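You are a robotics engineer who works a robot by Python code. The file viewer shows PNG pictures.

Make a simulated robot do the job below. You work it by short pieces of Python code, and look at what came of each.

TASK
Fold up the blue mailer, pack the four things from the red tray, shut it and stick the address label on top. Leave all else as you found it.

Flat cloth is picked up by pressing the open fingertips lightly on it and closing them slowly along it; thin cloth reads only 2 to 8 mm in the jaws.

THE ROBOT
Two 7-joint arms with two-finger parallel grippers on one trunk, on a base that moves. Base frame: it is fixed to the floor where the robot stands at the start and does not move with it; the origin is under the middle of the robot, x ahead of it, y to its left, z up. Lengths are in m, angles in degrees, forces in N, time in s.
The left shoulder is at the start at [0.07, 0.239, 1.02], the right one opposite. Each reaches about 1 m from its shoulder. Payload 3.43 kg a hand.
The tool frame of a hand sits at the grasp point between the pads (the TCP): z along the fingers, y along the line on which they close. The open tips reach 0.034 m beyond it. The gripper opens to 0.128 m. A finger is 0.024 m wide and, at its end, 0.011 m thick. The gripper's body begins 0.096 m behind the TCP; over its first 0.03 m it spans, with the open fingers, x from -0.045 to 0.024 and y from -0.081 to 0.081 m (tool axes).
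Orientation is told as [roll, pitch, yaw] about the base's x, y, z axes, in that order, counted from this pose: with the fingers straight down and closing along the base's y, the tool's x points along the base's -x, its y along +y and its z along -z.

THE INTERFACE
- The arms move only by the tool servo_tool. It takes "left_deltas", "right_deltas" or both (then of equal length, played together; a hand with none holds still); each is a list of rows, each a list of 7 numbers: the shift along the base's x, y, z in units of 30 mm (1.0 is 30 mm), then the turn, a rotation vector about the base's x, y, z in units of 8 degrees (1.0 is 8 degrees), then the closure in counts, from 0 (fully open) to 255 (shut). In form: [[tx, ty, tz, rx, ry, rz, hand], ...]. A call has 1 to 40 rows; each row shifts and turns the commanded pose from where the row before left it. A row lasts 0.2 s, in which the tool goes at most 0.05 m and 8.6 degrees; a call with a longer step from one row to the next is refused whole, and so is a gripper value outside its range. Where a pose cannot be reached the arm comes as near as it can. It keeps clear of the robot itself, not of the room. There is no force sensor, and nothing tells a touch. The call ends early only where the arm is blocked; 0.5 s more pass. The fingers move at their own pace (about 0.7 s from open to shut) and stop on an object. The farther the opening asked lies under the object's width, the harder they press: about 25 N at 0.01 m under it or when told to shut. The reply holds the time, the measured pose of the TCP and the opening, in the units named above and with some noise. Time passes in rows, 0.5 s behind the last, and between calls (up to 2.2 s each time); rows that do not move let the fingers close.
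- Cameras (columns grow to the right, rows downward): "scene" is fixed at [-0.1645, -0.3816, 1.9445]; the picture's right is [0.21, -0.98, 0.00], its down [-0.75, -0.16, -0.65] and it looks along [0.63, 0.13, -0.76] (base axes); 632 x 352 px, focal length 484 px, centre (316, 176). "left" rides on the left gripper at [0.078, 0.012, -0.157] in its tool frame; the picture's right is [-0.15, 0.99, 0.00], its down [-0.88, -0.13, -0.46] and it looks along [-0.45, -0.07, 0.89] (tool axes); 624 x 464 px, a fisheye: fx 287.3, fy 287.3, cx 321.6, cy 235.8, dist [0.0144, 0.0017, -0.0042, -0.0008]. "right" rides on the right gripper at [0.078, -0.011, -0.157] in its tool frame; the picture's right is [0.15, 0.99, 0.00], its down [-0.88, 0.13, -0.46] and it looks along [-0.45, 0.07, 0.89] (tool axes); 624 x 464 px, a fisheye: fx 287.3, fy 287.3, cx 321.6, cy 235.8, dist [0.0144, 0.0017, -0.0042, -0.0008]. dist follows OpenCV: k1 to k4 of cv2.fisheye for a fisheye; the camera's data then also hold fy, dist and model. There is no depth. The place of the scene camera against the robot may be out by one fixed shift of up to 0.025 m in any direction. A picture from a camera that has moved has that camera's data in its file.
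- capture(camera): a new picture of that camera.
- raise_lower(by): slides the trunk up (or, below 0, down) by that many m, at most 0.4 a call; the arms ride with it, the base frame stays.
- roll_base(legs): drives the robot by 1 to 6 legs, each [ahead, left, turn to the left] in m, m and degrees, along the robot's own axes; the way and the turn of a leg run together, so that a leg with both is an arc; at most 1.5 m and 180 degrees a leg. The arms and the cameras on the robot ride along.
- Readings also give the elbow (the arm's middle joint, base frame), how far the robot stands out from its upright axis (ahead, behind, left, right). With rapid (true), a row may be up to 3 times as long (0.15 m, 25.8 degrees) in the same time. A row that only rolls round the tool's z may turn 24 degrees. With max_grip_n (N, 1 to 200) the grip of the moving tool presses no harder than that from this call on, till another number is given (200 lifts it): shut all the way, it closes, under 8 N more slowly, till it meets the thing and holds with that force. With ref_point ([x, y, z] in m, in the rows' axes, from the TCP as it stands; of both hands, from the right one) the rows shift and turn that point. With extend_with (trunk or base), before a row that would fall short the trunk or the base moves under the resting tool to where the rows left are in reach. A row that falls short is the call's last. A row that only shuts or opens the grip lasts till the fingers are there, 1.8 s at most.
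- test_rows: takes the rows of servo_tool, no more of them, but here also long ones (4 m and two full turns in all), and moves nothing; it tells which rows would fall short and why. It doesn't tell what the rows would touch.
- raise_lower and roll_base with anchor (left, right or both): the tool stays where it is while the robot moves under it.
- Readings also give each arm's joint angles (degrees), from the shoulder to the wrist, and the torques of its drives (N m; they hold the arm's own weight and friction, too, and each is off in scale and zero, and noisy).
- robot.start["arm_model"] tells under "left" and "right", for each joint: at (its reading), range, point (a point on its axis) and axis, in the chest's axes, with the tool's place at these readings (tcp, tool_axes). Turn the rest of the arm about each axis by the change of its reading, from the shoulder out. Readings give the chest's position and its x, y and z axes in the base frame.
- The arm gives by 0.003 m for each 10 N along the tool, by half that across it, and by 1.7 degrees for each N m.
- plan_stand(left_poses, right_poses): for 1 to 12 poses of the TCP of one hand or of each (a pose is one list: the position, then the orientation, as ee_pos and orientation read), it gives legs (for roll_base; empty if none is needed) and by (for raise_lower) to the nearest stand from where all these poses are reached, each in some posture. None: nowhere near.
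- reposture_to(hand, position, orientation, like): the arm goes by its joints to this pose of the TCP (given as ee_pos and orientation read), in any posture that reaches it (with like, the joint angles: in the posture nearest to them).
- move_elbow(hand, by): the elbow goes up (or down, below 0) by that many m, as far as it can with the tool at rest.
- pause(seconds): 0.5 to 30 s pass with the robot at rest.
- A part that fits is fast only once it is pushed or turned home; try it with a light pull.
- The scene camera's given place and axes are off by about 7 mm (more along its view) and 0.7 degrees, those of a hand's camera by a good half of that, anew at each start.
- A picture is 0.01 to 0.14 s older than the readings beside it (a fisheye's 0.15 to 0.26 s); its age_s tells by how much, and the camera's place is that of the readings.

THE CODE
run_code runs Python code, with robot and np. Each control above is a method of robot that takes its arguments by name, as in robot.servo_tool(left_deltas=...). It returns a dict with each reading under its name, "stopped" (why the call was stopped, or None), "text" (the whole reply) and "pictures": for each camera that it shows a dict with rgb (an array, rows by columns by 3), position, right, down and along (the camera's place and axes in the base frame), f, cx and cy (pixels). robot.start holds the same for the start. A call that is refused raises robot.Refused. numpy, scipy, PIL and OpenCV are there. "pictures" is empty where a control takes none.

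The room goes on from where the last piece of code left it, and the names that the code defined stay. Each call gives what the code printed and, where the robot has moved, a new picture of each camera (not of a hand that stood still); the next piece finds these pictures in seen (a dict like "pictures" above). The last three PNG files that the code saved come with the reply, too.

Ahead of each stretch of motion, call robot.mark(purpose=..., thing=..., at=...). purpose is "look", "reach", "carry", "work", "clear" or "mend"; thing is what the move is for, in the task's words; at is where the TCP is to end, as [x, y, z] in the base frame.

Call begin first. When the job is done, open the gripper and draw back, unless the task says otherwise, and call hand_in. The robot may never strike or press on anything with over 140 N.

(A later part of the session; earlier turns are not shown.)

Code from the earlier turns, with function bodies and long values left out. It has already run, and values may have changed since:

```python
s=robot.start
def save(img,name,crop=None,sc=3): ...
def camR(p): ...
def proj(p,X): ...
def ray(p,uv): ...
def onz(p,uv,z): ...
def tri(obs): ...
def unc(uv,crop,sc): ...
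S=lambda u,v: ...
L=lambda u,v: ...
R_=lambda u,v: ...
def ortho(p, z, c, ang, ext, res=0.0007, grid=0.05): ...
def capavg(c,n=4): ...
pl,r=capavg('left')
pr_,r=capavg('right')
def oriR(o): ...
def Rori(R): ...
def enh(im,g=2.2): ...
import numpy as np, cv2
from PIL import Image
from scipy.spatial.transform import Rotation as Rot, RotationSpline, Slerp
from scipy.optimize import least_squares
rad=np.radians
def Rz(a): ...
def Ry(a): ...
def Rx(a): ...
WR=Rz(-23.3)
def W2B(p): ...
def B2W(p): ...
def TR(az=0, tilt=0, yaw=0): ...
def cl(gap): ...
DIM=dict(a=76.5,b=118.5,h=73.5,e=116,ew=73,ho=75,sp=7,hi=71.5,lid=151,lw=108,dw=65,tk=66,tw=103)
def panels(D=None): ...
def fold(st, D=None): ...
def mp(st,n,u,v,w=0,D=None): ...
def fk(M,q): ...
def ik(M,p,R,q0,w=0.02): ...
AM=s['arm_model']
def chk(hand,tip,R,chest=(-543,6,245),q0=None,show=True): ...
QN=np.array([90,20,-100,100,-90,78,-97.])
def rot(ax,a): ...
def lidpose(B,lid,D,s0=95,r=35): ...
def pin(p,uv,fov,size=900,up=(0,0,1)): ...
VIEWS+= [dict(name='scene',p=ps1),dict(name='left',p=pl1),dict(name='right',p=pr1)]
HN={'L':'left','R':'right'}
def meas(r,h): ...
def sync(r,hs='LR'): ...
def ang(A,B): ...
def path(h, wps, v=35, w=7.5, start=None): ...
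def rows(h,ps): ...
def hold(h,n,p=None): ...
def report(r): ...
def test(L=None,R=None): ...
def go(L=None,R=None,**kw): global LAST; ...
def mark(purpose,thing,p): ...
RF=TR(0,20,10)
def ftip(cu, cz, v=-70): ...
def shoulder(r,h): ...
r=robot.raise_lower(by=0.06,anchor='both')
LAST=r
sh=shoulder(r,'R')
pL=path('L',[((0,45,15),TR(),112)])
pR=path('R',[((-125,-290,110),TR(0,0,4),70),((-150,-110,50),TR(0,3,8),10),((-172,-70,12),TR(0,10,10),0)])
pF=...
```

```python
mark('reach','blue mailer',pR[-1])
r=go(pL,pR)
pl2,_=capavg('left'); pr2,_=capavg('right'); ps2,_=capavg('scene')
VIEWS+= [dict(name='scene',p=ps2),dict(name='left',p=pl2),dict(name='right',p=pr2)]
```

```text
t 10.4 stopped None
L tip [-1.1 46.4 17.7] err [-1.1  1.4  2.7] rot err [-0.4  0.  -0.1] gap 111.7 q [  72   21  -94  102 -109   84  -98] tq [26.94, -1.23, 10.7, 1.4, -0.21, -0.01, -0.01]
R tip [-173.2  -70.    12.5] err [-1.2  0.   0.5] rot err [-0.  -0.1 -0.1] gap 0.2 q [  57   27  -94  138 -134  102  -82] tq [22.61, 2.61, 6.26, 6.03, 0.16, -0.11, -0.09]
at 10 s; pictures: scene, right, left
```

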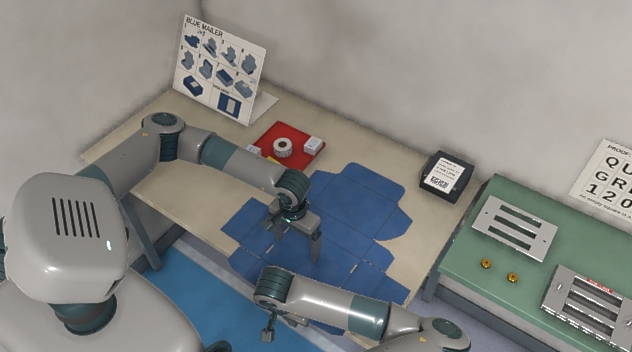

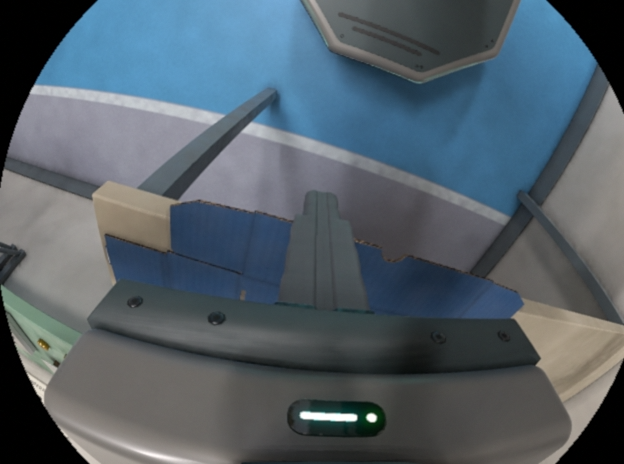

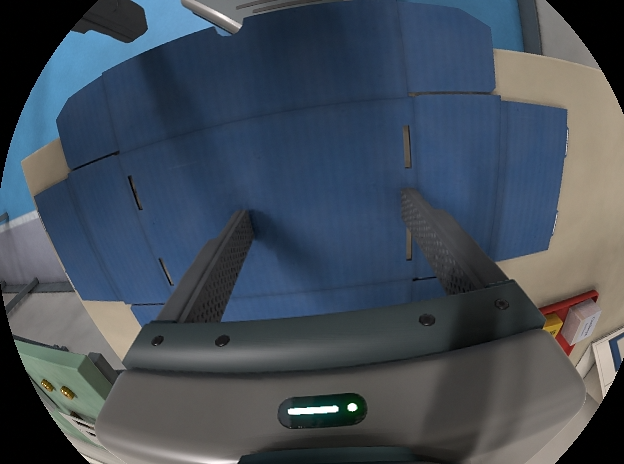

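```python
from scipy.ndimage import map_coordinates
CAL={k:np.zeros(6) for k in('scene','left','right')}
def cal(name,p,x=None):
    x=CAL[name] if x is None else x
    R=camR(p);U,_,Vt=np.linalg.svd(R);R=U@Vt
    q=dict(p);q['position']=p['position']+x[3:]@R/1000
    R2=Rot.from_rotvec(rad(x[:3])).as_matrix()@R
    q['right'],q['down'],q['along']=R2;return q
def pw(p,X): return proj(p,W2B(X))
keys=list(DIM)
def segs(D):
    a,b,h,e,ew,ho,sp,hi,lid,lw,dw,tk,tw=[D[k] for k in keys]; S=[]
    for t in(1,-1):
        y=b+ho+sp+hi
        S+=[((-20,t*y),(20,t*y),(0,t),'e'),((-68,t*y),(-60,t*y),(0,t),'e'),((60,t*y),(68,t*y),(0,t),'e')]
        S+=[((-a-h,t*20),(-a-h,t*(e-5)),(-1,0),'e'),((a+h+72,t*(lw+dw)),(a+h+lid-32,t*(lw+dw)),(0,t),'e'),((a+h+lid+8,t*tw),(a+h+lid+tk-22,t*tw),(0,t),'e'),((a+h+lid+tk,0),(a+h+lid+tk,t*(tw-22)),(1,0),'e')]
        for q in(1,-1):
            S+=[((q*(a+8),t*(e+ew)),(q*(a+h-22),t*(e+ew)),(0,t),'e'),((q*(a-3.2),t*(b+ho+sp+6)),(q*(a-5.3),t*(y-6)),(q,0),'e')]
            S+=[((q*a,0),(q*a,t*(e-8)),(1,0),'c'),((q*(a+8),t*e),(q*(a+h-8),t*e),(0,1),'c')]
        S+=[((-18,t*b),(18,t*b),(0,1),'c'),((a+h,0),(a+h,t*(lw-8)),(1,0),'c'),((a+h+lid,0),(a+h+lid,t*(tw-8)),(1,0),'c'),((a+h+10,t*lw),(a+h+lid-12,t*lw),(0,1),'c')]
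    return S
NS=[max(2,int(np.linalg.norm(np.subtract(x[0],x[1]))/5)) for x in segs(DIM)]
def samp(D):
    P=[];N=[];K=[]
    for (p,q,n,k),m in zip(segs(D),NS):
        P+=list(np.linspace(p,q,m));N+=[n]*m;K+=[k]*m
    return np.array(P),np.array(N,float),np.array(K)
def toW(P,pose): return np.c_[P,np.zeros(len(P))]@Rz(pose[3]).T+pose[:3]
def isblank(c): 
    c=c+1e-3; return (c[...,2]/c[...,0]>1.55)&(c[...,2]/c[...,1]>1.33)&(c[...,2]>35)
def findedges(p,P,N,K,pose,win):
    X=toW(P,pose);uv=pw(p,X);Tn=np.c_[-N[:,1],N[:,0]]
    tn=pw(p,toW(P+Tn,pose))-uv;tn/=np.linalg.norm(tn,axis=1)[:,None];nn=np.c_[-tn[:,1],tn[:,0]]
    nn*=np.sign(np.sum(nn*(pw(p,toW(P+N,pose))-uv),1))[:,None]
    ss=np.arange(-win-3,win+3.01,0.25);im=p['rgb'].astype(float);H,Wd=im.shape[:2]
    pts=uv[:,None,None]+ss[None,:,None,None]*nn[:,None,None]+np.array([-1.5,-.5,.5,1.5])[None,None,:,None]*tn[:,None,None]
    pr=np.stack([map_coordinates(im[...,c],[pts[...,1],pts[...,0]],order=1) for c in range(3)],-1).mean(2)
    out=[]
    for i in range(len(P)):
        if not(8<uv[i,0]<Wd-8 and 8<uv[i,1]<H-8): continue
        f=pr[i];js=np.arange(12,len(ss)-12)
        if K[i]=='e':
            g=np.linalg.norm(f[js+3]-f[js-3],axis=1)*isblank(f[js-9]); j=np.argmax(g)
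            if g[j]<22 or j in(0,len(js)-1) or isblank(f[js[j]+9]): continue
        else:
            l=f.sum(1);g=np.minimum(l[js+9],l[js-9])/np.maximum(l[js],1)-1;g=g*isblank(f[js-10])*isblank(f[js+10]);j=np.argmax(g)
            if g[j]<0.03 or j in(0,len(js)-1): continue
        m=(np.abs(np.arange(len(g))-j)<=3);w=np.maximum(g[m]-0.5*g[j],0)
        out.append((i,uv[i]+nn[i]*np.sum(ss[js][m]*w)/w.sum(),nn[i]))
    return np.array([o[0] for o in out],int),np.array([o[1] for o in out]),np.array([o[2] for o in out])
tipobs={'left':(pl,[(236.2,211.2),(244.4,237.6),(411.0,187.6),(411.8,216.2)]),'right':(pr_,[(230.1,181.0),(229.6,210.3),(410.0,204.7),(402.3,233.8)])}
def bundle(x,wins):
  for win in wins:
    def unp(x): return x[:4],dict(zip(keys,x[4:17])),{k:x[17+6*i:23+6*i] for i,k in enumerate(CAL)},x[35:]
    pose,D,C,ex=unp(x);P,N,K=samp(D)
    ob=[findedges(cal(v['name'],v['p'],C[v['name']]),P,N,K,pose,win) for v in VIEWS]
    def f(x,det=False):
        pose,D,C,ex=unp(x);X=toW(samp(D)[0],pose);rs=[]
        for v,(i,uv,nn) in zip(VIEWS,ob):
            rs.append(np.sum((pw(cal(v['name'],v['p'],C[v['name']]),X[i])-uv)*nn,1)/0.8 if len(i) else np.zeros(0))
        for nm,(p,uv) in tipobs.items():
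            R=oriR(s[nm+'_orientation']);t=np.array(s[nm+'_ee_pos'])
            pts=np.array([[sx*ex[0],sy*64,34] for sy in(-1,1) for sx in (1,-1)])/1000
            rs.append((proj(cal(nm,p,C[nm]),t+pts@R.T)-uv).ravel()/0.6)
        if det: return rs
        rs+=[C['scene']/[.7,.7,.7,15,15,15],C['left']/[.4,.4,.4,3,3,3],C['right']/[.4,.4,.4,3,3,3],(x[4:17]-[DIM[k] for k in keys])/np.array([3,3,3,3,3,.5,.3,3,3,3,3,3,3]),(ex-12)/1]
        return np.concatenate(rs)
    x=least_squares(f,x,loss='soft_l1',max_nfev=15).x
  pose,D,C,ex=unp(x)
  print('pose',pose,{k:round(float(v),1) for k,v in D.items()},C,ex)
  print([(len(r_),round(float(np.median(np.abs(r_))),2)) for r_ in f(x,True) if len(r_)])
  return x
x0=np.r_[0,0,2,0,[DIM[k] for k in keys],np.zeros(18),12]
x0[17:23]=[0,0,0,0,-8,0]
xb=bundle(x0,[7,6,4,3,2])
```

```text
pose [ 2.6355  0.2084  3.6376 -0.3214] {'a': 76.5, 'b': 118.2, 'h': 72.6, 'e': 115.0, 'ew': 72.2, 'ho': 74.9, 'sp': 7.0, 'hi': 69.0, 'lid': 149.6, 'lw': 106.8, 'dw': 64.2, 'tk': 67.5, 'tw': 102.5} {'scene': array([ 0.5334,  0.0511, -0.7297, -1.3433, -4.469 , 11.1934]), 'left': array([ 0.2743, -0.3476, -0.0177, -3.5498, -0.6714,  1.9872]), 'right': array([ 0.7759,  0.0478, -0.701 ,  0.5778,  0.7185,  7.228 ])} [11.1606]
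[(442, 0.11), (371, 0.21), (206, 0.25), (384, 0.1), (343, 0.21), (181, 0.26), (311, 0.09), (213, 0.22), (62, 0.31), (8, 1.78), (8, 0.56)]
at 10 s; pictures: none, as the robot has not moved
```

```python
def setfit(x):
    DIM.update({k:float(v) for k,v in zip(keys,x[4:17])})
    for i,k in enumerate(CAL): CAL[k]=x[17+6*i:23+6*i].copy()
DIM0=dict(DIM); setfit(xb)
ST=dict(u=xb[0],v=xb[1],z=xb[2]-1,yaw=xb[3])
print(mp(ST,'F',-149.1,-70))
pL=path('L',[((1,44,2),Rx(0.4)@TR(),112,2),((1,44,-1.5),None,112,2)])
pR=path('R',[(ftip(-139,-39),RF,0,4)])
mark('reach','blue mailer',pR[-1])
r=go(pL,pR)
```

```text
[-146.8549  -68.954     2.6376]
t 11.6 stopped None
L tip [-0.  44.9  8.6] err [-1.   0.9 10.1] rot err [-0.4 -0.1 -0.2] gap 111.6 q [  71   20  -94  100 -109   83  -99] tq [20.06, -1.45, 5.93, -1.7, -0.95, -0.41, -0.1]
R tip [-153.4  -69.   -44.2] err [-1.5  1.  -0.5] rot err [-0.1  0.1 -0.2] gap 0.2 q [  53   27 -103  133 -153   99  -83] tq [21.03, 2.62, 5.41, 7.15, -0.08, -0.22, -0.14]
at 12 s; pictures: scene, right, left
```

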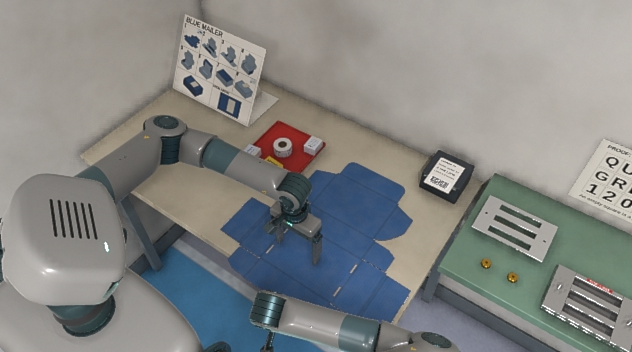

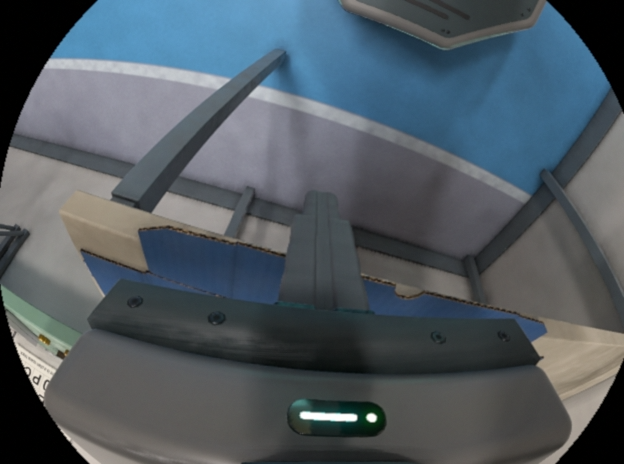

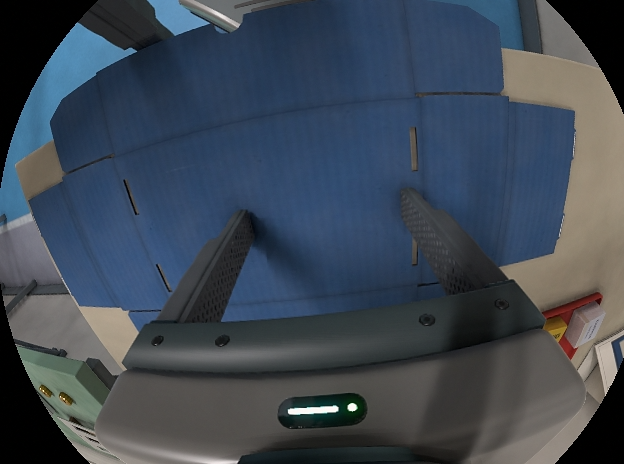

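```python
pl3,_=capavg('left'); pr3,_=capavg('right')
VIEWS+= [dict(name='left',p=pl3),dict(name='right',p=pr3)]
import inspect
def bundle2(x,wins,ztop=None,tipw=0.3):
  nv=len(VIEWS)
  if len(x)==36: x=np.r_[x,0,np.zeros(3*nv)]
  for win in wins:
    def unp(x): return x[:4],dict(zip(keys,x[4:17])),{k:x[17+6*i:23+6*i] for i,k in enumerate(CAL)},x[35:37],x[37:].reshape(-1,3)
    def cam(v,C,d):
        p=cal(v['name'],v['p'],C[v['name']])
        if v['name']!='scene': p['position']=p['position']+d/1000
        return p
    pose,D,C,ex,dv=unp(x);P,N,K=samp(D)
    ob=[findedges(cam(v,C,d),P,N,K,pose,win) for v,d in zip(VIEWS,dv)]
    def f(x,det=False):
        pose,D,C,ex,dv=unp(x);X=toW(samp(D)[0],pose);rs=[]
        for v,d,(i,uv,nn) in zip(VIEWS,dv,ob):
            rs.append(np.sum((pw(cam(v,C,d),X[i])-uv)*nn,1)/0.8 if len(i) else np.zeros(0))
        for nm,(p,uv) in tipobs.items():
            R=oriR(s[nm+'_orientation']);t=np.array(s[nm+'_ee_pos'])
            pts=np.array([[sx*ex[0],sy*64,34+ex[1]] for sy in(-1,1) for sx in (1,-1)])/1000
            rs.append((proj(cal(nm,p,C[nm]),t+pts@R.T)-uv).ravel()/0.6)
        if det: return rs
        rs+=[C['scene']/[.7,.7,.7,15,15,15],C['left']/[.4,.4,.4,3,3,3],C['right']/[.4,.4,.4,3,3,3],(x[4:17]-[DIM0[k] for k in keys])/np.array([3,3,3,3,3,.5,.3,3,3,3,3,3,3]),[(ex[0]-12)/1,ex[1]/tipw],dv.ravel()/0.7]
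        if ztop: rs.append([(pose[2]-ztop+ex[1])/0.1])
        return np.concatenate(rs)
    x=least_squares(f,x,loss='soft_l1',max_nfev=12).x
  pose,D,C,ex,dv=unp(x)
  print('pose',pose,{k:round(float(v),1) for k,v in D.items()},C,ex);print(np.round(dv,1).tolist())
  print([(len(r_),round(float(np.median(np.abs(r_))),2)) for r_ in f(x,True) if len(r_)])
  return x
xc=bundle2(xb,[3,2],None,3.)
xd=bundle2(xc,[2],8.6,3.)
```

```text
pose [ 1.5133  0.8712  7.1215 -0.1968] {'a': 76.7, 'b': 118.8, 'h': 73.0, 'e': 115.5, 'ew': 72.5, 'ho': 75.0, 'sp': 7.0, 'hi': 69.5, 'lid': 150.1, 'lw': 107.2, 'dw': 64.5, 'tk': 67.7, 'tw': 102.9} {'scene': array([ 0.5435,  0.1773, -0.6532,  0.1753, -7.4476,  3.2517]), 'left': array([ 0.2156, -0.3143,  0.0916, -2.4144,  0.3844, -2.8789]), 'right': array([ 0.58  , -0.034 , -0.5685,  0.0768,  2.8736,  2.4743])} [11.2476 -3.1047]
[[-0.0, 0.0, 0.0], [0.5, 1.5, 0.0], [0.8, -0.1, 0.3], [-0.0, 0.0, 0.0], [0.0, -0.3, 0.3], [1.1, 0.1, -0.0], [-0.0, 0.0, -0.0], [-0.3, -0.4, -0.4], [-0.6, 0.8, -0.2], [-0.6, -0.6, -1.0], [-0.4, -0.0, 1.2]]
[(441, 0.11), (370, 0.18), (207, 0.21), (384, 0.1), (344, 0.19), (180, 0.16), (311, 0.09), (214, 0.14), (59, 0.19), (210, 0.18), (65, 0.32), (8, 0.48), (8, 0.47)]
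pose [-0.1418  0.6192  8.4024 -0.1874] {'a': 76.4, 'b': 118.3, 'h': 72.7, 'e': 115.0, 'ew': 72.2, 'ho': 74.9, 'sp': 7.0, 'hi': 68.9, 'lid': 149.4, 'lw': 106.8, 'dw': 64.2, 'tk': 67.4, 'tw': 102.4} {'scene': array([ 0.5493,  0.1932, -0.6502, -0.3063, -6.2704,  6.862 ]), 'left': array([ 0.2021, -0.3092,  0.1017, -2.6567, -0.7797, -2.8741]), 'right': array([ 0.5671, -0.0632, -0.5593,  0.7487,  1.9201,  2.3963])} [11.3432  0.1417]
[[0.0, 0.0, -0.0], [0.2, 1.1, 0.1], [1.2, 0.7, 0.3], [-0.0, 0.0, 0.0], [-0.1, -0.4, 0.4], [2.0, 0.5, 0.0], [0.0, -0.0, -0.0], [-0.6, -0.7, 0.5], [-0.2, 0.2, 0.9], [-0.9, -0.9, 0.0], [-0.2, -0.4, 2.9]]
[(441, 0.11), (370, 0.18), (207, 0.2), (384, 0.1), (344, 0.19), (180, 0.16), (311, 0.09), (214, 0.13), (59, 0.22), (210, 0.17), (65, 0.3), (8, 0.33), (8, 0.85)]
at 12 s; pictures: none, as the robot has not moved
```

```python
setfit(xd); ST=dict(u=0.3,v=0.7,z=7.5,yaw=-0.2)
pL=path('L',[((1,44,0.5),None,112,2)])
pR=path('R',[(ftip(-134,-30),RF,0,1),(ftip(-134.5,17),RF,0),(ftip(-120.7,41),RF,0),(ftip(-94,58),RF,0),(ftip(-76.5,61),RF,0),(ftip(-56.5,57),RF,0,2)],v=14)
mark('work','blue mailer front wall',pR[-1])
r=go(pL,pR)
def overlay(name,p,st,fn=None,crop=None,sc=2,only=None,raw=False):
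    q=cal(name,p); im=p['rgb']
    if crop is None: crop=(0,0,im.shape[1],im.shape[0])
    im=cv2.resize(im[crop[1]:crop[3],crop[0]:crop[2]],None,fx=sc,fy=sc,interpolation=cv2.INTER_CUBIC)
    im=np.ascontiguousarray((255*(im/255.)**0.75).astype(np.uint8))
    if not raw:
      for n,V in fold(st)[0].items():
        if only and n not in only: continue
        for i in range(len(V)):
            L_=np.linalg.norm(V[i]-V[(i+1)%len(V)]);X=np.linspace(V[i],V[(i+1)%len(V)],max(2,int(L_/4)))
            uv=(pw(q,X)-crop[:2]+.5)*sc-.5
            for a_ in uv: cv2.circle(im,(int(round(a_[0])),int(round(a_[1]))),1,(255,255,0),-1)
    if fn: Image.fromarray(im).save(fn)
    return im
ST['F']=112
pl4,_=capavg('left',2)
_=overlay('left',pl4,ST,'a.png')
```

```text
t 14.5 stopped None
L tip [ 1.  43.4  7.9] err [-0.  -0.6  7.4] rot err [-0.5 -0.2  0.3] gap 111.7 q [  72   20  -94  100 -109   83  -98] tq [21.66, -1.56, 6.45, 0.39, -0.27, 0.22, -0.24]
R tip [-70.2 -69.7  54.7] err [-0.8  0.3  2.4] rot err [-0.   0.2 -0.1] gap 0.2 q [  70   28  -98  132 -133   95  -85] tq [27.73, 2.59, 7.58, 1.53, -0.86, -0.14, -0.14]
at 14 s; pictures: scene, right, a.png
```

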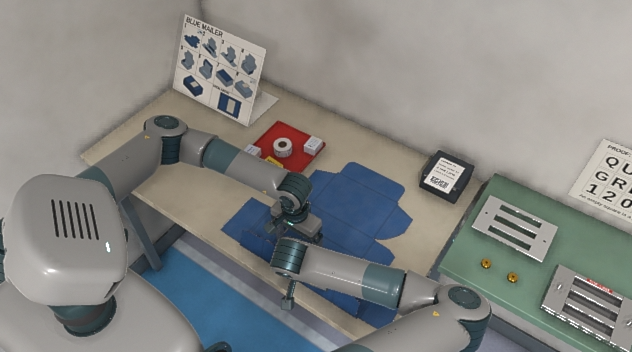

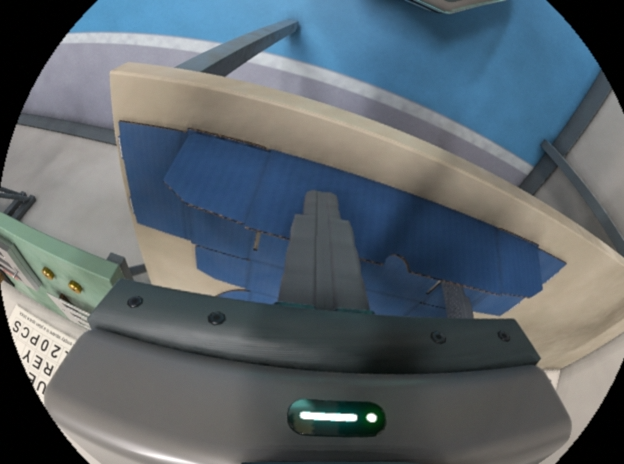

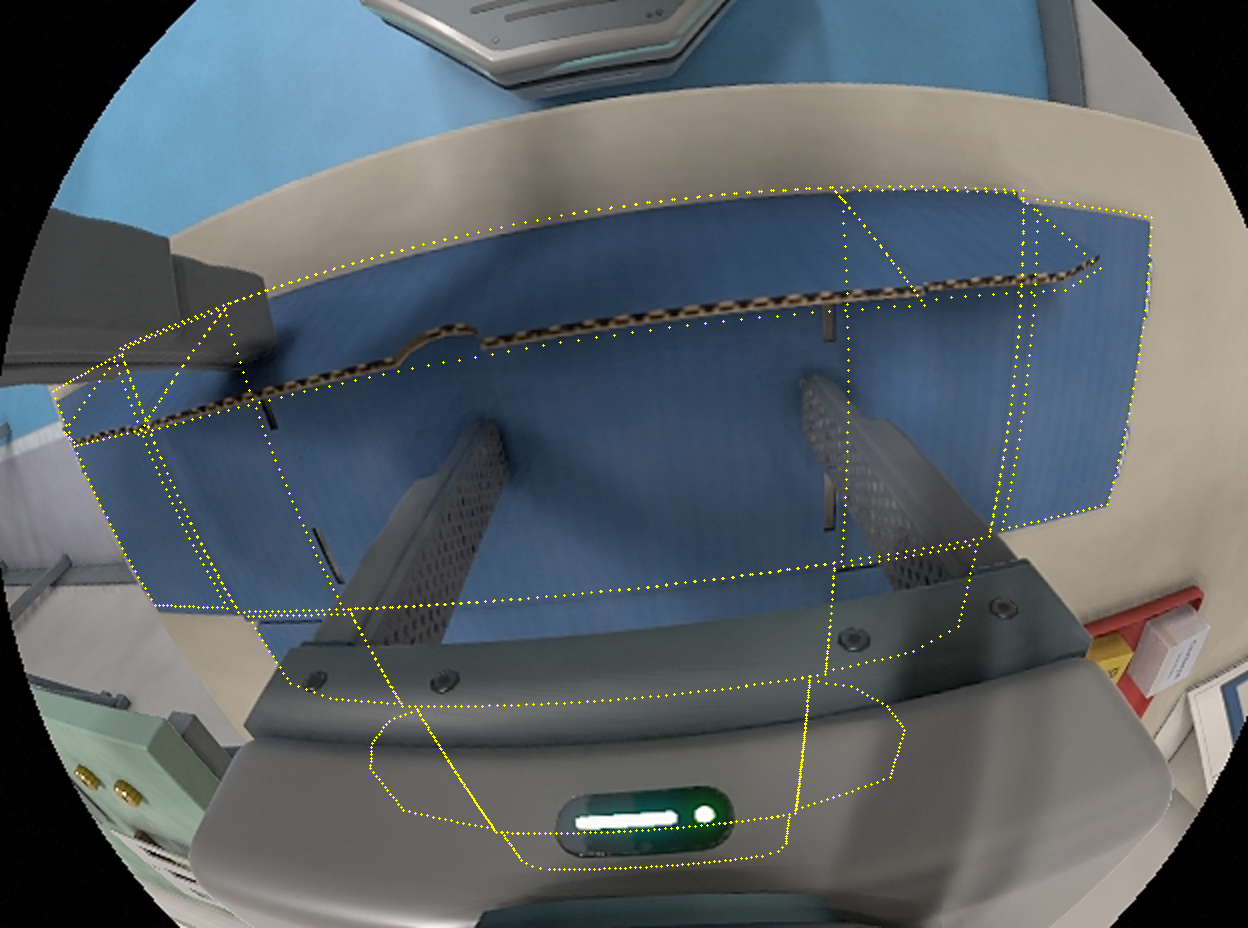

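```python
pR=path('R',[(ftip(-104,62),RF,0)],v=18)
mark('clear','blue mailer front wall',pR[-1])
r=go(None,pR)
pl4,_=capavg('left',2)
ST['F']=90
_=overlay('left',pl4,ST,'a.png')
```

```text
t 15.5 stopped None
L tip [ 1.  43.5  7.9] err [ 0.  -0.5  7.4] rot err [-0.5 -0.1  0.3] gap 111.7 q [  72   20  -94  100 -109   83  -98] tq [21.44, -1.34, 6.54, 0.08, -0.38, 0.19, -0.28]
R tip [-115.2  -67.7   59.1] err [1.7 2.3 1.8] rot err [ 0.1  0.1 -0.1] gap 0.2 q [  68   26  -99  139 -135  101  -78] tq [25.61, 1.24, 6.88, 4.7, -0.09, 0.02, 0.01]
at 15 s; pictures: scene, right, a.png
```

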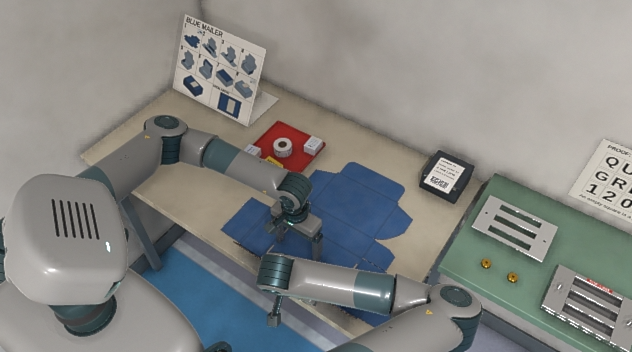

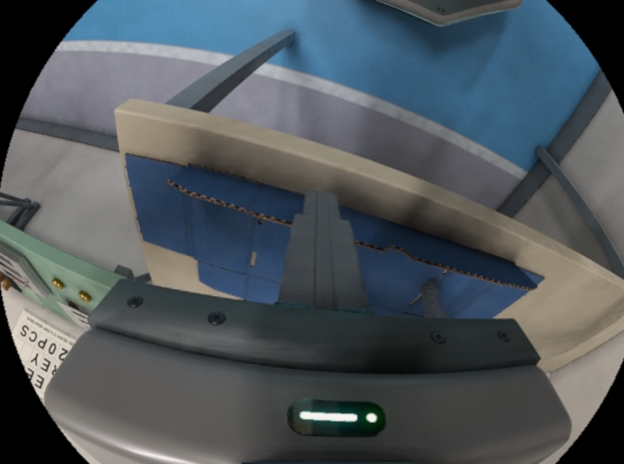

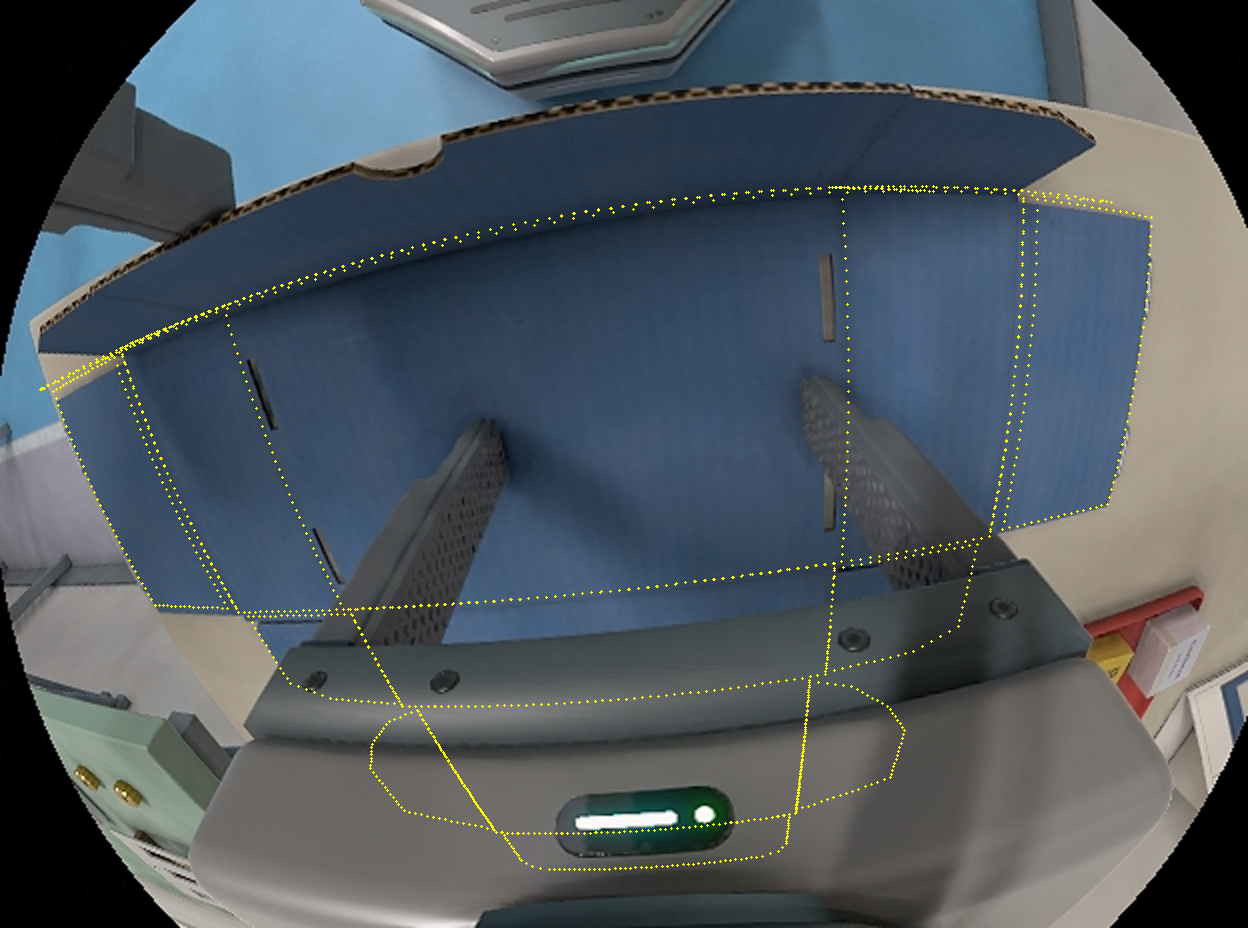

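```python
def fitang(name,p,st,pan,pt,uv,key,sc=2,crop=(0,0)):
    q=cal(name,p);uv=unc(uv,crop,sc);key=[key] if isinstance(key,str) else key
    f=lambda a:pw(q,mp({**st,**dict(zip(key,a))},pan,*pt))[0]-uv
    r_=least_squares(f,[st.get(k,0)+.01 for k in key]);return np.round(r_.x,1),np.round(r_.fun,1)
print(fitang('left',pl4,ST,'F',(-149.1,115),(910,88),'F'), fitang('left',pl4,ST,'F',(-149.1,11),(443,137),'F'))
print(fitang('left',pl4,{**ST,'F':112},'F',(-149.1,11),(483,343),'F'))
```

```text
(array([70.5]), array([ 3.3, -0.9])) (array([71.1]), array([-1.4,  0.1]))
(array([109.4]), array([-0.5,  0.2]))
at 15 s; pictures: none, as the robot has not moved
```

```python
save(pr2['rgb'],'a.png',(250,175,400,325),7)
p=cal('right',pr2); 
def totool(p,uv,tip,R,x=12):
    o=R.T@(B2W(p['position'])-tip);d=R.T@WR.T@ray(p,uv);return o+d*(x-o[0])/d[0]
pr4,_=capavg('right',2);t_,R_t,_g=meas(LAST,'R');p=cal('right',pr4)
for uv in [(305,193),(334,194),(303,213),(339,218),(295,216),(349,221),(290,236),(353,241),(284,272),(360,276),(277,303),(367,312)]: print(uv,np.round(totool(p,uv,t_,R_t),1))
```

```text
(305, 193) [ 12.  -10.3  -9.5]
(334, 194) [12.   9.4 -3.9]
(303, 213) [ 12.   -9.8 -43.1]
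(339, 218) [ 12.   10.4 -43.8]
(295, 216) [ 12.  -13.9 -48.5]
(349, 221) [ 12.   15.9 -46.1]
(290, 236) [ 12.  -14.4 -71.7]
(353, 241) [ 12.   15.8 -69.1]
(284, 272) [  12.   -14.1 -100.9]
(360, 276) [ 12.   15.7 -98. ]
(277, 303) [  12.   -14.5 -118.9]
(367, 312) [  12.    15.7 -118.9]
at 15 s; pictures: a.png
```

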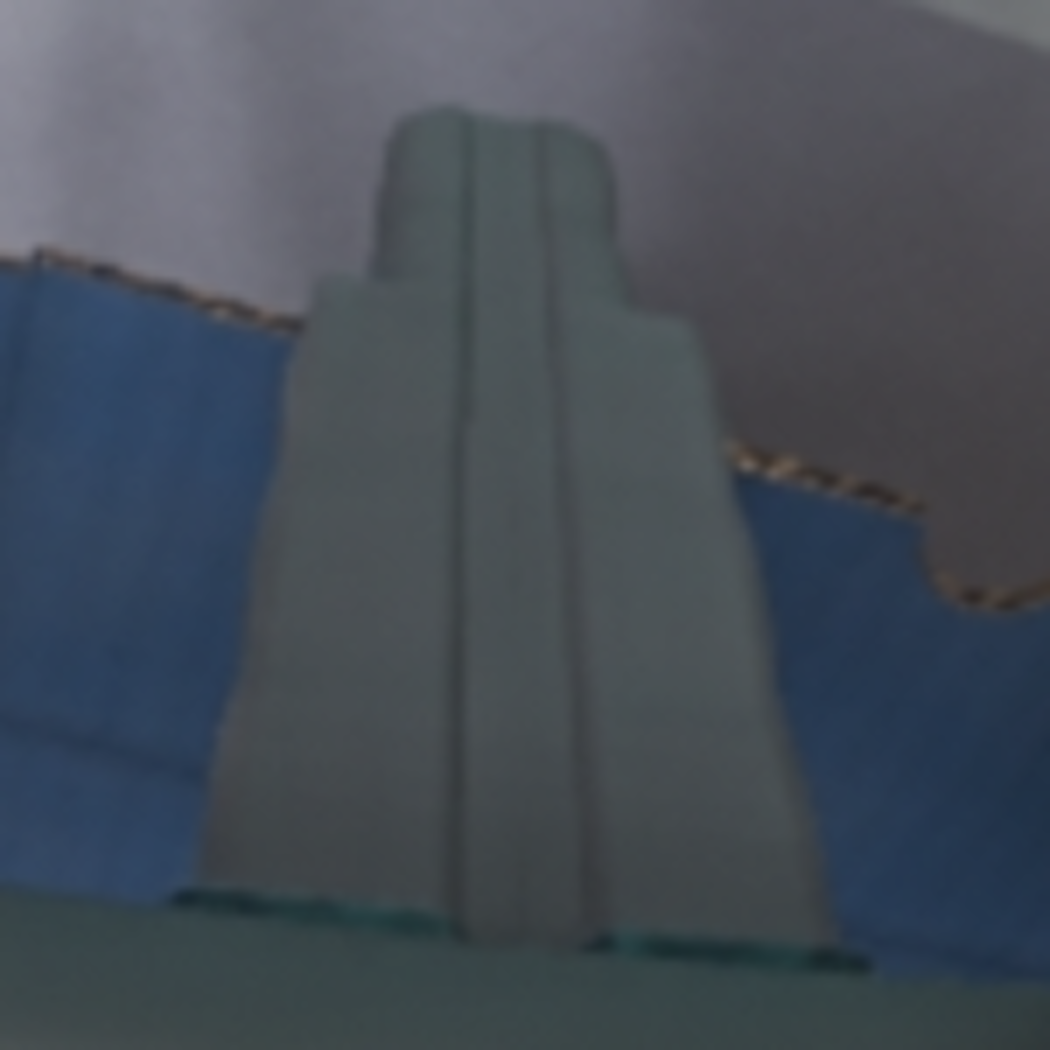

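```python
pR=path('R',[(ftip(-76,61),RF,0),(ftip(-56.5,57),RF,0),(ftip(-40.7,48),RF,0,1.5)],v=22)
pR+=hold('R',1,pR[-1])
mark('work','blue mailer front wall',pR[-1])
pR2=path('R',[(ftip(-62,57,-85),RF,0),(ftip(-88,52,-125),TR(0,16,0),0),((-103,-172,32),TR(0,10,-10),0)],v=25,start=pR[-1])
test(None,pR+pR2)
r=go(None,pR)
pl5,_=capavg('left',1)
mark('reach','blue mailer right front ear',pR2[-1])
r=go(None,pR2)
pl6,_=capavg('left',2)
_=overlay('left',pl5,{**ST,'F':129},'a.png')
_=overlay('left',pl6,ST,'b.png')
```

```text
10 rows: every row is in reach
t 16.8 stopped None
L tip [ 1.  43.4  7.9] err [-0.  -0.6  7.4] rot err [-0.5 -0.2  0.3] gap 111.7 q [  72   20  -94  100 -109   83  -98] tq [21.02, -0.64, 6.04, 0.23, -0.24, 0.28, -0.22]
R tip [-54.7 -68.8  46.4] err [-1.1  1.2  3.1] rot err [0.2 0.1 0. ] gap 0.2 q [  70   28  -98  129 -134   92  -87] tq [26.49, 3.05, 6.55, 1.24, -0.26, 0.93, -0.05]
t 19.1 stopped None
L tip [ 1.1 43.2  7.9] err [ 0.1 -0.8  7.4] rot err [-0.5 -0.1  0.3] gap 111.7 q [  72   20  -94  100 -109   83  -98] tq [21.5, -1.46, 6.84, 0.37, -0.36, 0.05, -0.22]
R tip [-103.7 -171.7   32.1] err [-0.7  0.3  0.1] rot err [-0.1 -0.  -0.1] gap 0.2 q [  66   44  -94  135 -127   89  -77] tq [23.56, 4.29, 8.0, 5.1, 0.22, -0.16, -0.15]
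at 19 s; pictures: scene, right, a.png, b.png
```

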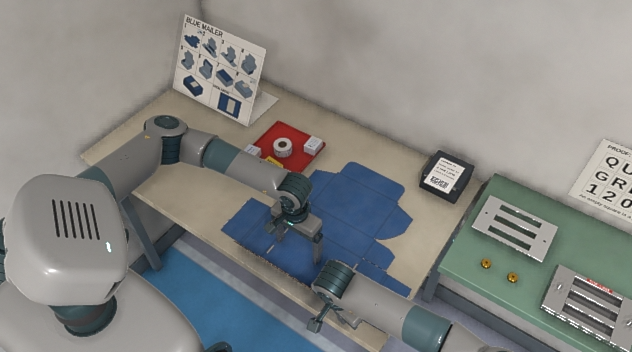

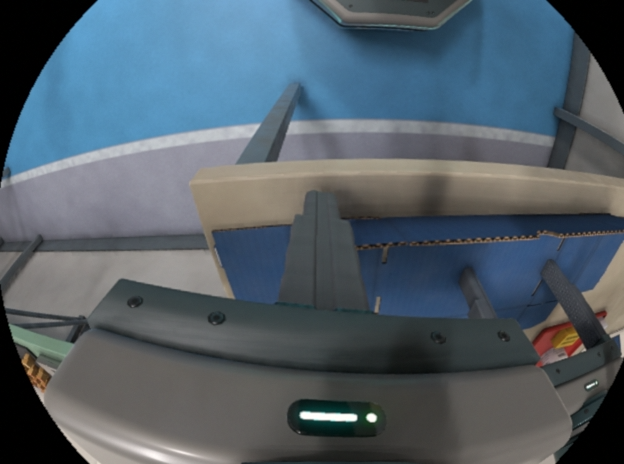

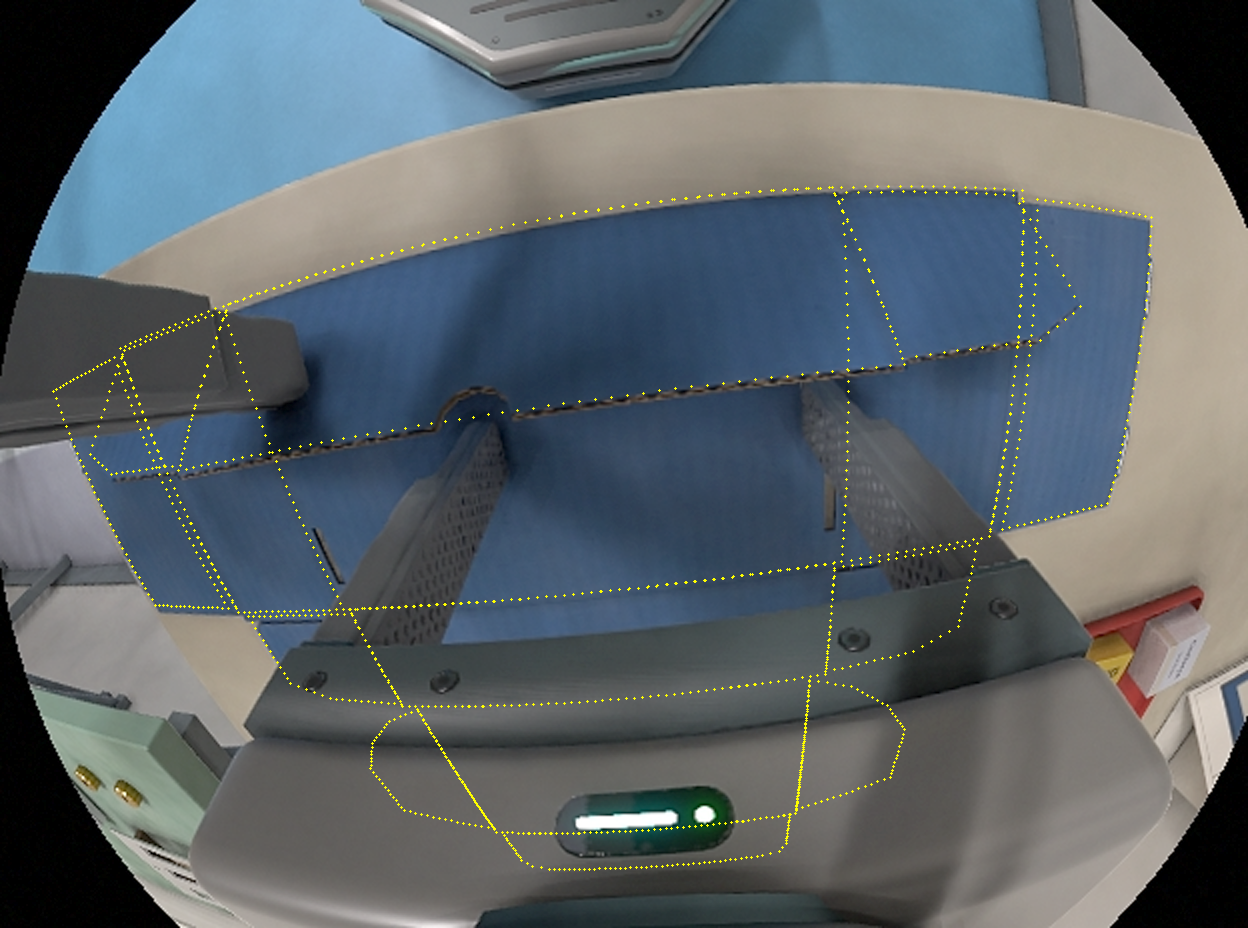

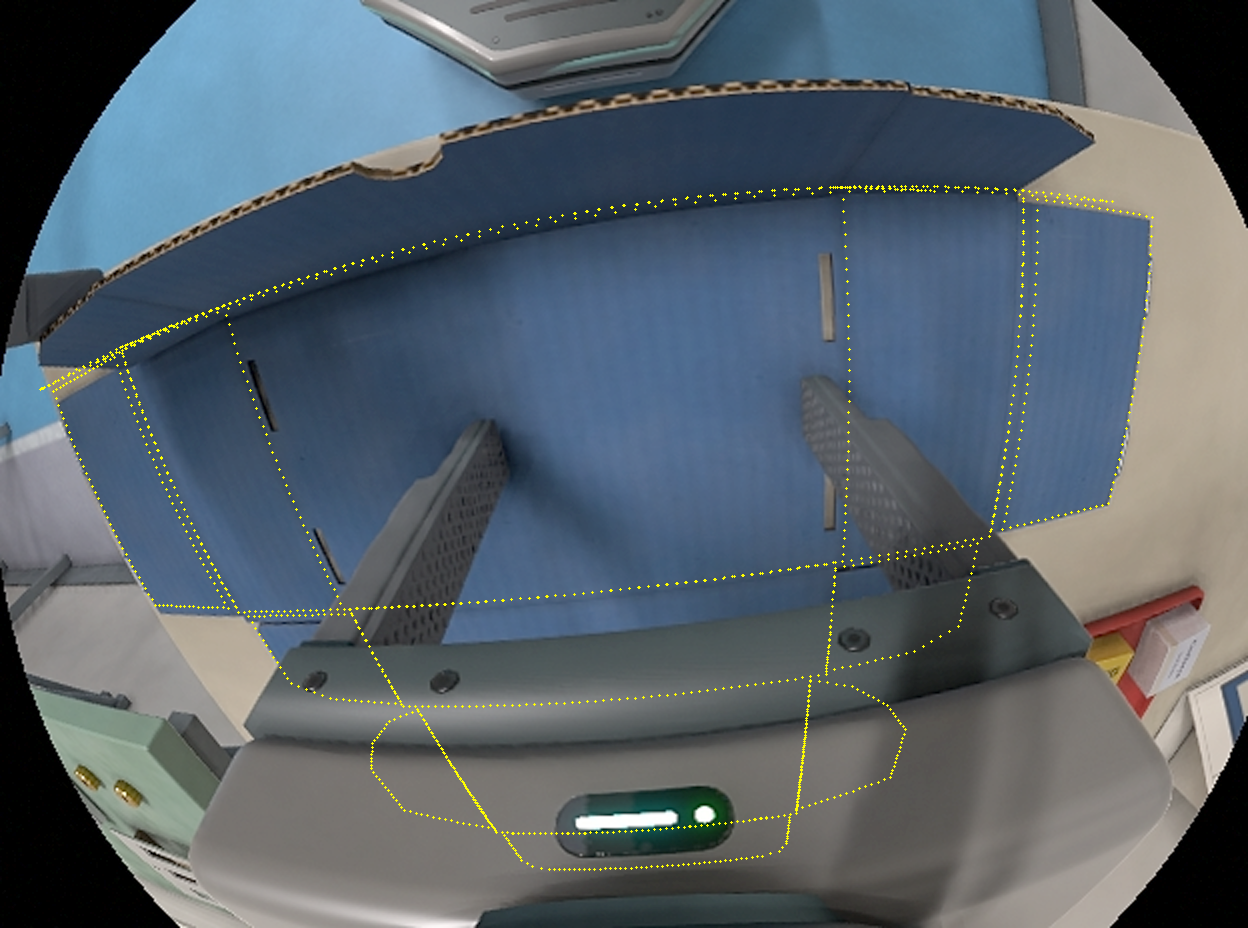

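```python
from matplotlib.path import Path as MPath
def fingerpts(gap,side=(1,-1),L=130,step=2.):
    P=[]
    for sd in side:
        for z in np.arange(0,L+.1,step):
            th=10.5 if z<44 else 15.
            for x in np.linspace(-12,12,7):
                for y in ((0,th/2,th) if (abs(x)==12 or z==0) else (0,th)): P.append((x,sd*(gap/2+y),-z))
    return np.array(P)
def inpoly(poly,Q):
    c=np.array(poly,np.float32).reshape(-1,1,2); return np.array([cv2.pointPolygonTest(c,(float(q[0]),float(q[1])),False)>=0 for q in Q])
def push(st,pan,uv,R,gap=0,face=-1,side=(1,-1),ref=(0,0,0),clear=0.):
    # tip place at which the fingers touch the panel's outer (face=-1) or inner (+1) side, ref point over panel point uv
    Rp,tp=fold(st)[1][pan]; F=(fingerpts(gap,side)-ref)@R.T@Rp+[uv[0],uv[1],0]
    m=MPath(panels()[pan][3]).contains_points(F[:,:2])
    d=(-1-clear-F[m,2].max()) if face<0 else (1+clear-F[m,2].min())
    return Rp@np.array([uv[0],uv[1],d])+tp-R@np.array(ref,float)
ST['F']=71
w=[]
for ph,az,tl in [(25,20,12),(50,50,15),(75,70,19),(97,82,22)]:
    R=TR(az,tl,-10); w.append((push({**ST,'Fr':ph},'Fr',(-76.4-26,-115-50),R),R,0)); print(ph,w[-1][0])
pR=path('R',w,v=18)
RD=TR(0,0,-180)
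pR2=path('R',[((-15,-175,60),TR(82,18,-22),0),((60,-200,85),TR(82,8,-75),20),((200,-170,50),TR(0,0,-160),50),((243,-149,22),RD,60)],v=40,w=8.3,start=pR[-1])
test(None,pR+pR2)
```

```text
Traceback (most recent call last):
  File "code24", line 2, in <module>
    from matplotlib.path import Path as MPath
ModuleNotFoundError: No module named 'matplotlib'
at 19 s; pictures: none, as the robot has not moved
```

```python
def fingerpts(gap,side=(1,-1),L=130,step=2.):
    P=[]
    for sd in side:
        for z in np.arange(0,L+.1,step):
            th=10.5 if z<44 else 15.
            for x in np.linspace(-12,12,7):
                for y in ((0,th/2,th) if (abs(x)==12 or z==0) else (0,th)): P.append((x,sd*(gap/2+y),-z))
    return np.array(P)
def inpoly(poly,Q):
    V=np.array(poly,float);E=np.roll(V,-1,0)-V
    c=E[None,:,0]*(Q[:,None,1]-V[None,:,1])-E[None,:,1]*(Q[:,None,0]-V[None,:,0])
    return (c>=0).all(1)|(c<=0).all(1)
def push(st,pan,uv,R,gap=0,face=-1,side=(1,-1),ref=(0,0,0),clear=0.):
    Rp,tp=fold(st)[1][pan]; F=(fingerpts(gap,side)-ref)@R.T@Rp+[uv[0],uv[1],0]
    m=inpoly(panels()[pan][3],F[:,:2])
    d=(-1-clear-F[m,2].max()) if face<0 else (1+clear-F[m,2].min())
    return Rp@np.array([uv[0],uv[1],d])+tp-R@np.array(ref,float)
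ST['F']=71
w=[]
for ph,az,tl in [(25,20,12),(50,50,15),(75,70,19),(97,82,22)]:
    R=TR(az,tl,-10); w.append((push({**ST,'Fr':ph},'Fr',(-76.4-26,-115-50),R),R,0)); print(ph,w[-1][0])
pR=path('R',w,v=18)
RD=TR(0,0,-180)
pR2=path('R',[((-15,-175,60),TR(82,18,-22),0),((60,-200,85),TR(82,8,-75),20),((200,-170,50),TR(0,0,-160),50),((243,-149,22),RD,60)],v=40,w=8.3,start=pR[-1])
test(None,pR+pR2)
```

```text
25 [ -82.7086 -167.9724   32.9275]
50 [ -58.6156 -158.4618   41.212 ]
75 [ -42.3506 -138.7246   46.7887]
97 [ -36.5325 -121.5296   48.7713]
26 rows: every row is in reach
at 19 s; pictures: scene
```

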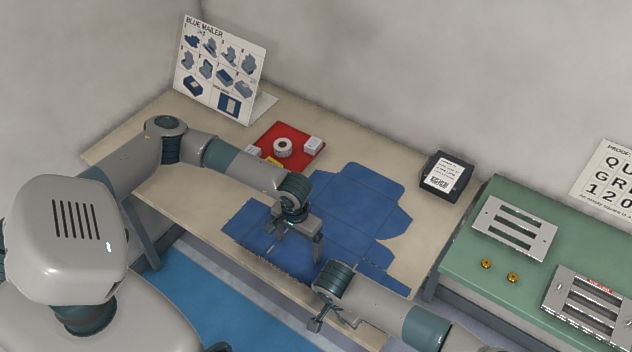

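```python
mark('work','blue mailer right front ear',pR[-1])
r=go(None,pR)
pl5,_=capavg('left',1)
RD=TR(90,2.7,-180)
pR2=path('R',[((-15,-175,60),TR(82,18,-22),0),((60,-200,85),TR(82,8,-75),20),((200,-170,50),TR(90,3,-160),50),((243,-147,20),RD,60)],v=40,w=8.3)
mark('reach','blue mailer lid',pR2[-1])
r=go(None,pR2)
pl6,_=capavg('left',2);pr6,_=capavg('right',3)
_=overlay('left',pl5,{**ST,'Fr':97},'a.png')
ST['Fr']=71
_=overlay('left',pl6,ST,'b.png')
_=overlay('right',pr6,ST,'c.png')
```

```text
t 20.6 stopped None
L tip [ 1.1 43.2  7.9] err [ 0.1 -0.8  7.4] rot err [-0.5 -0.1  0.3] gap 111.7 q [  72   20  -94  100 -109   83  -98] tq [21.05, -1.35, 6.7, 0.35, -0.39, -0.15, -0.26]
R tip [ -34.  -123.1   49.5] err [ 2.5 -1.5  0.7] rot err [-0.   0.3  0.1] gap 0.2 q [  66   49  -87  119 -106   64 -100] tq [25.21, 5.58, 10.17, 4.06, 0.28, -1.3, 0.0]
t 25.5 stopped None
L tip [ 1.2 43.2  7.9] err [ 0.2 -0.8  7.4] rot err [-0.5 -0.2  0.3] gap 111.7 q [  72   20  -94  100 -110   83  -98] tq [21.07, -1.37, 6.15, -0.06, -0.2, 0.29, -0.19]
R tip [ 243.1 -147.    20.4] err [ 0.1 -0.   0.4] rot err [0.1 0.2 0.1] gap 59.7 q [  73   14  -79   45 -104   81   30] tq [41.24, 0.15, 5.76, 2.53, 0.34, -0.36, -0.13]
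at 25 s; pictures: scene, right, a.png, b.png, c.png
```

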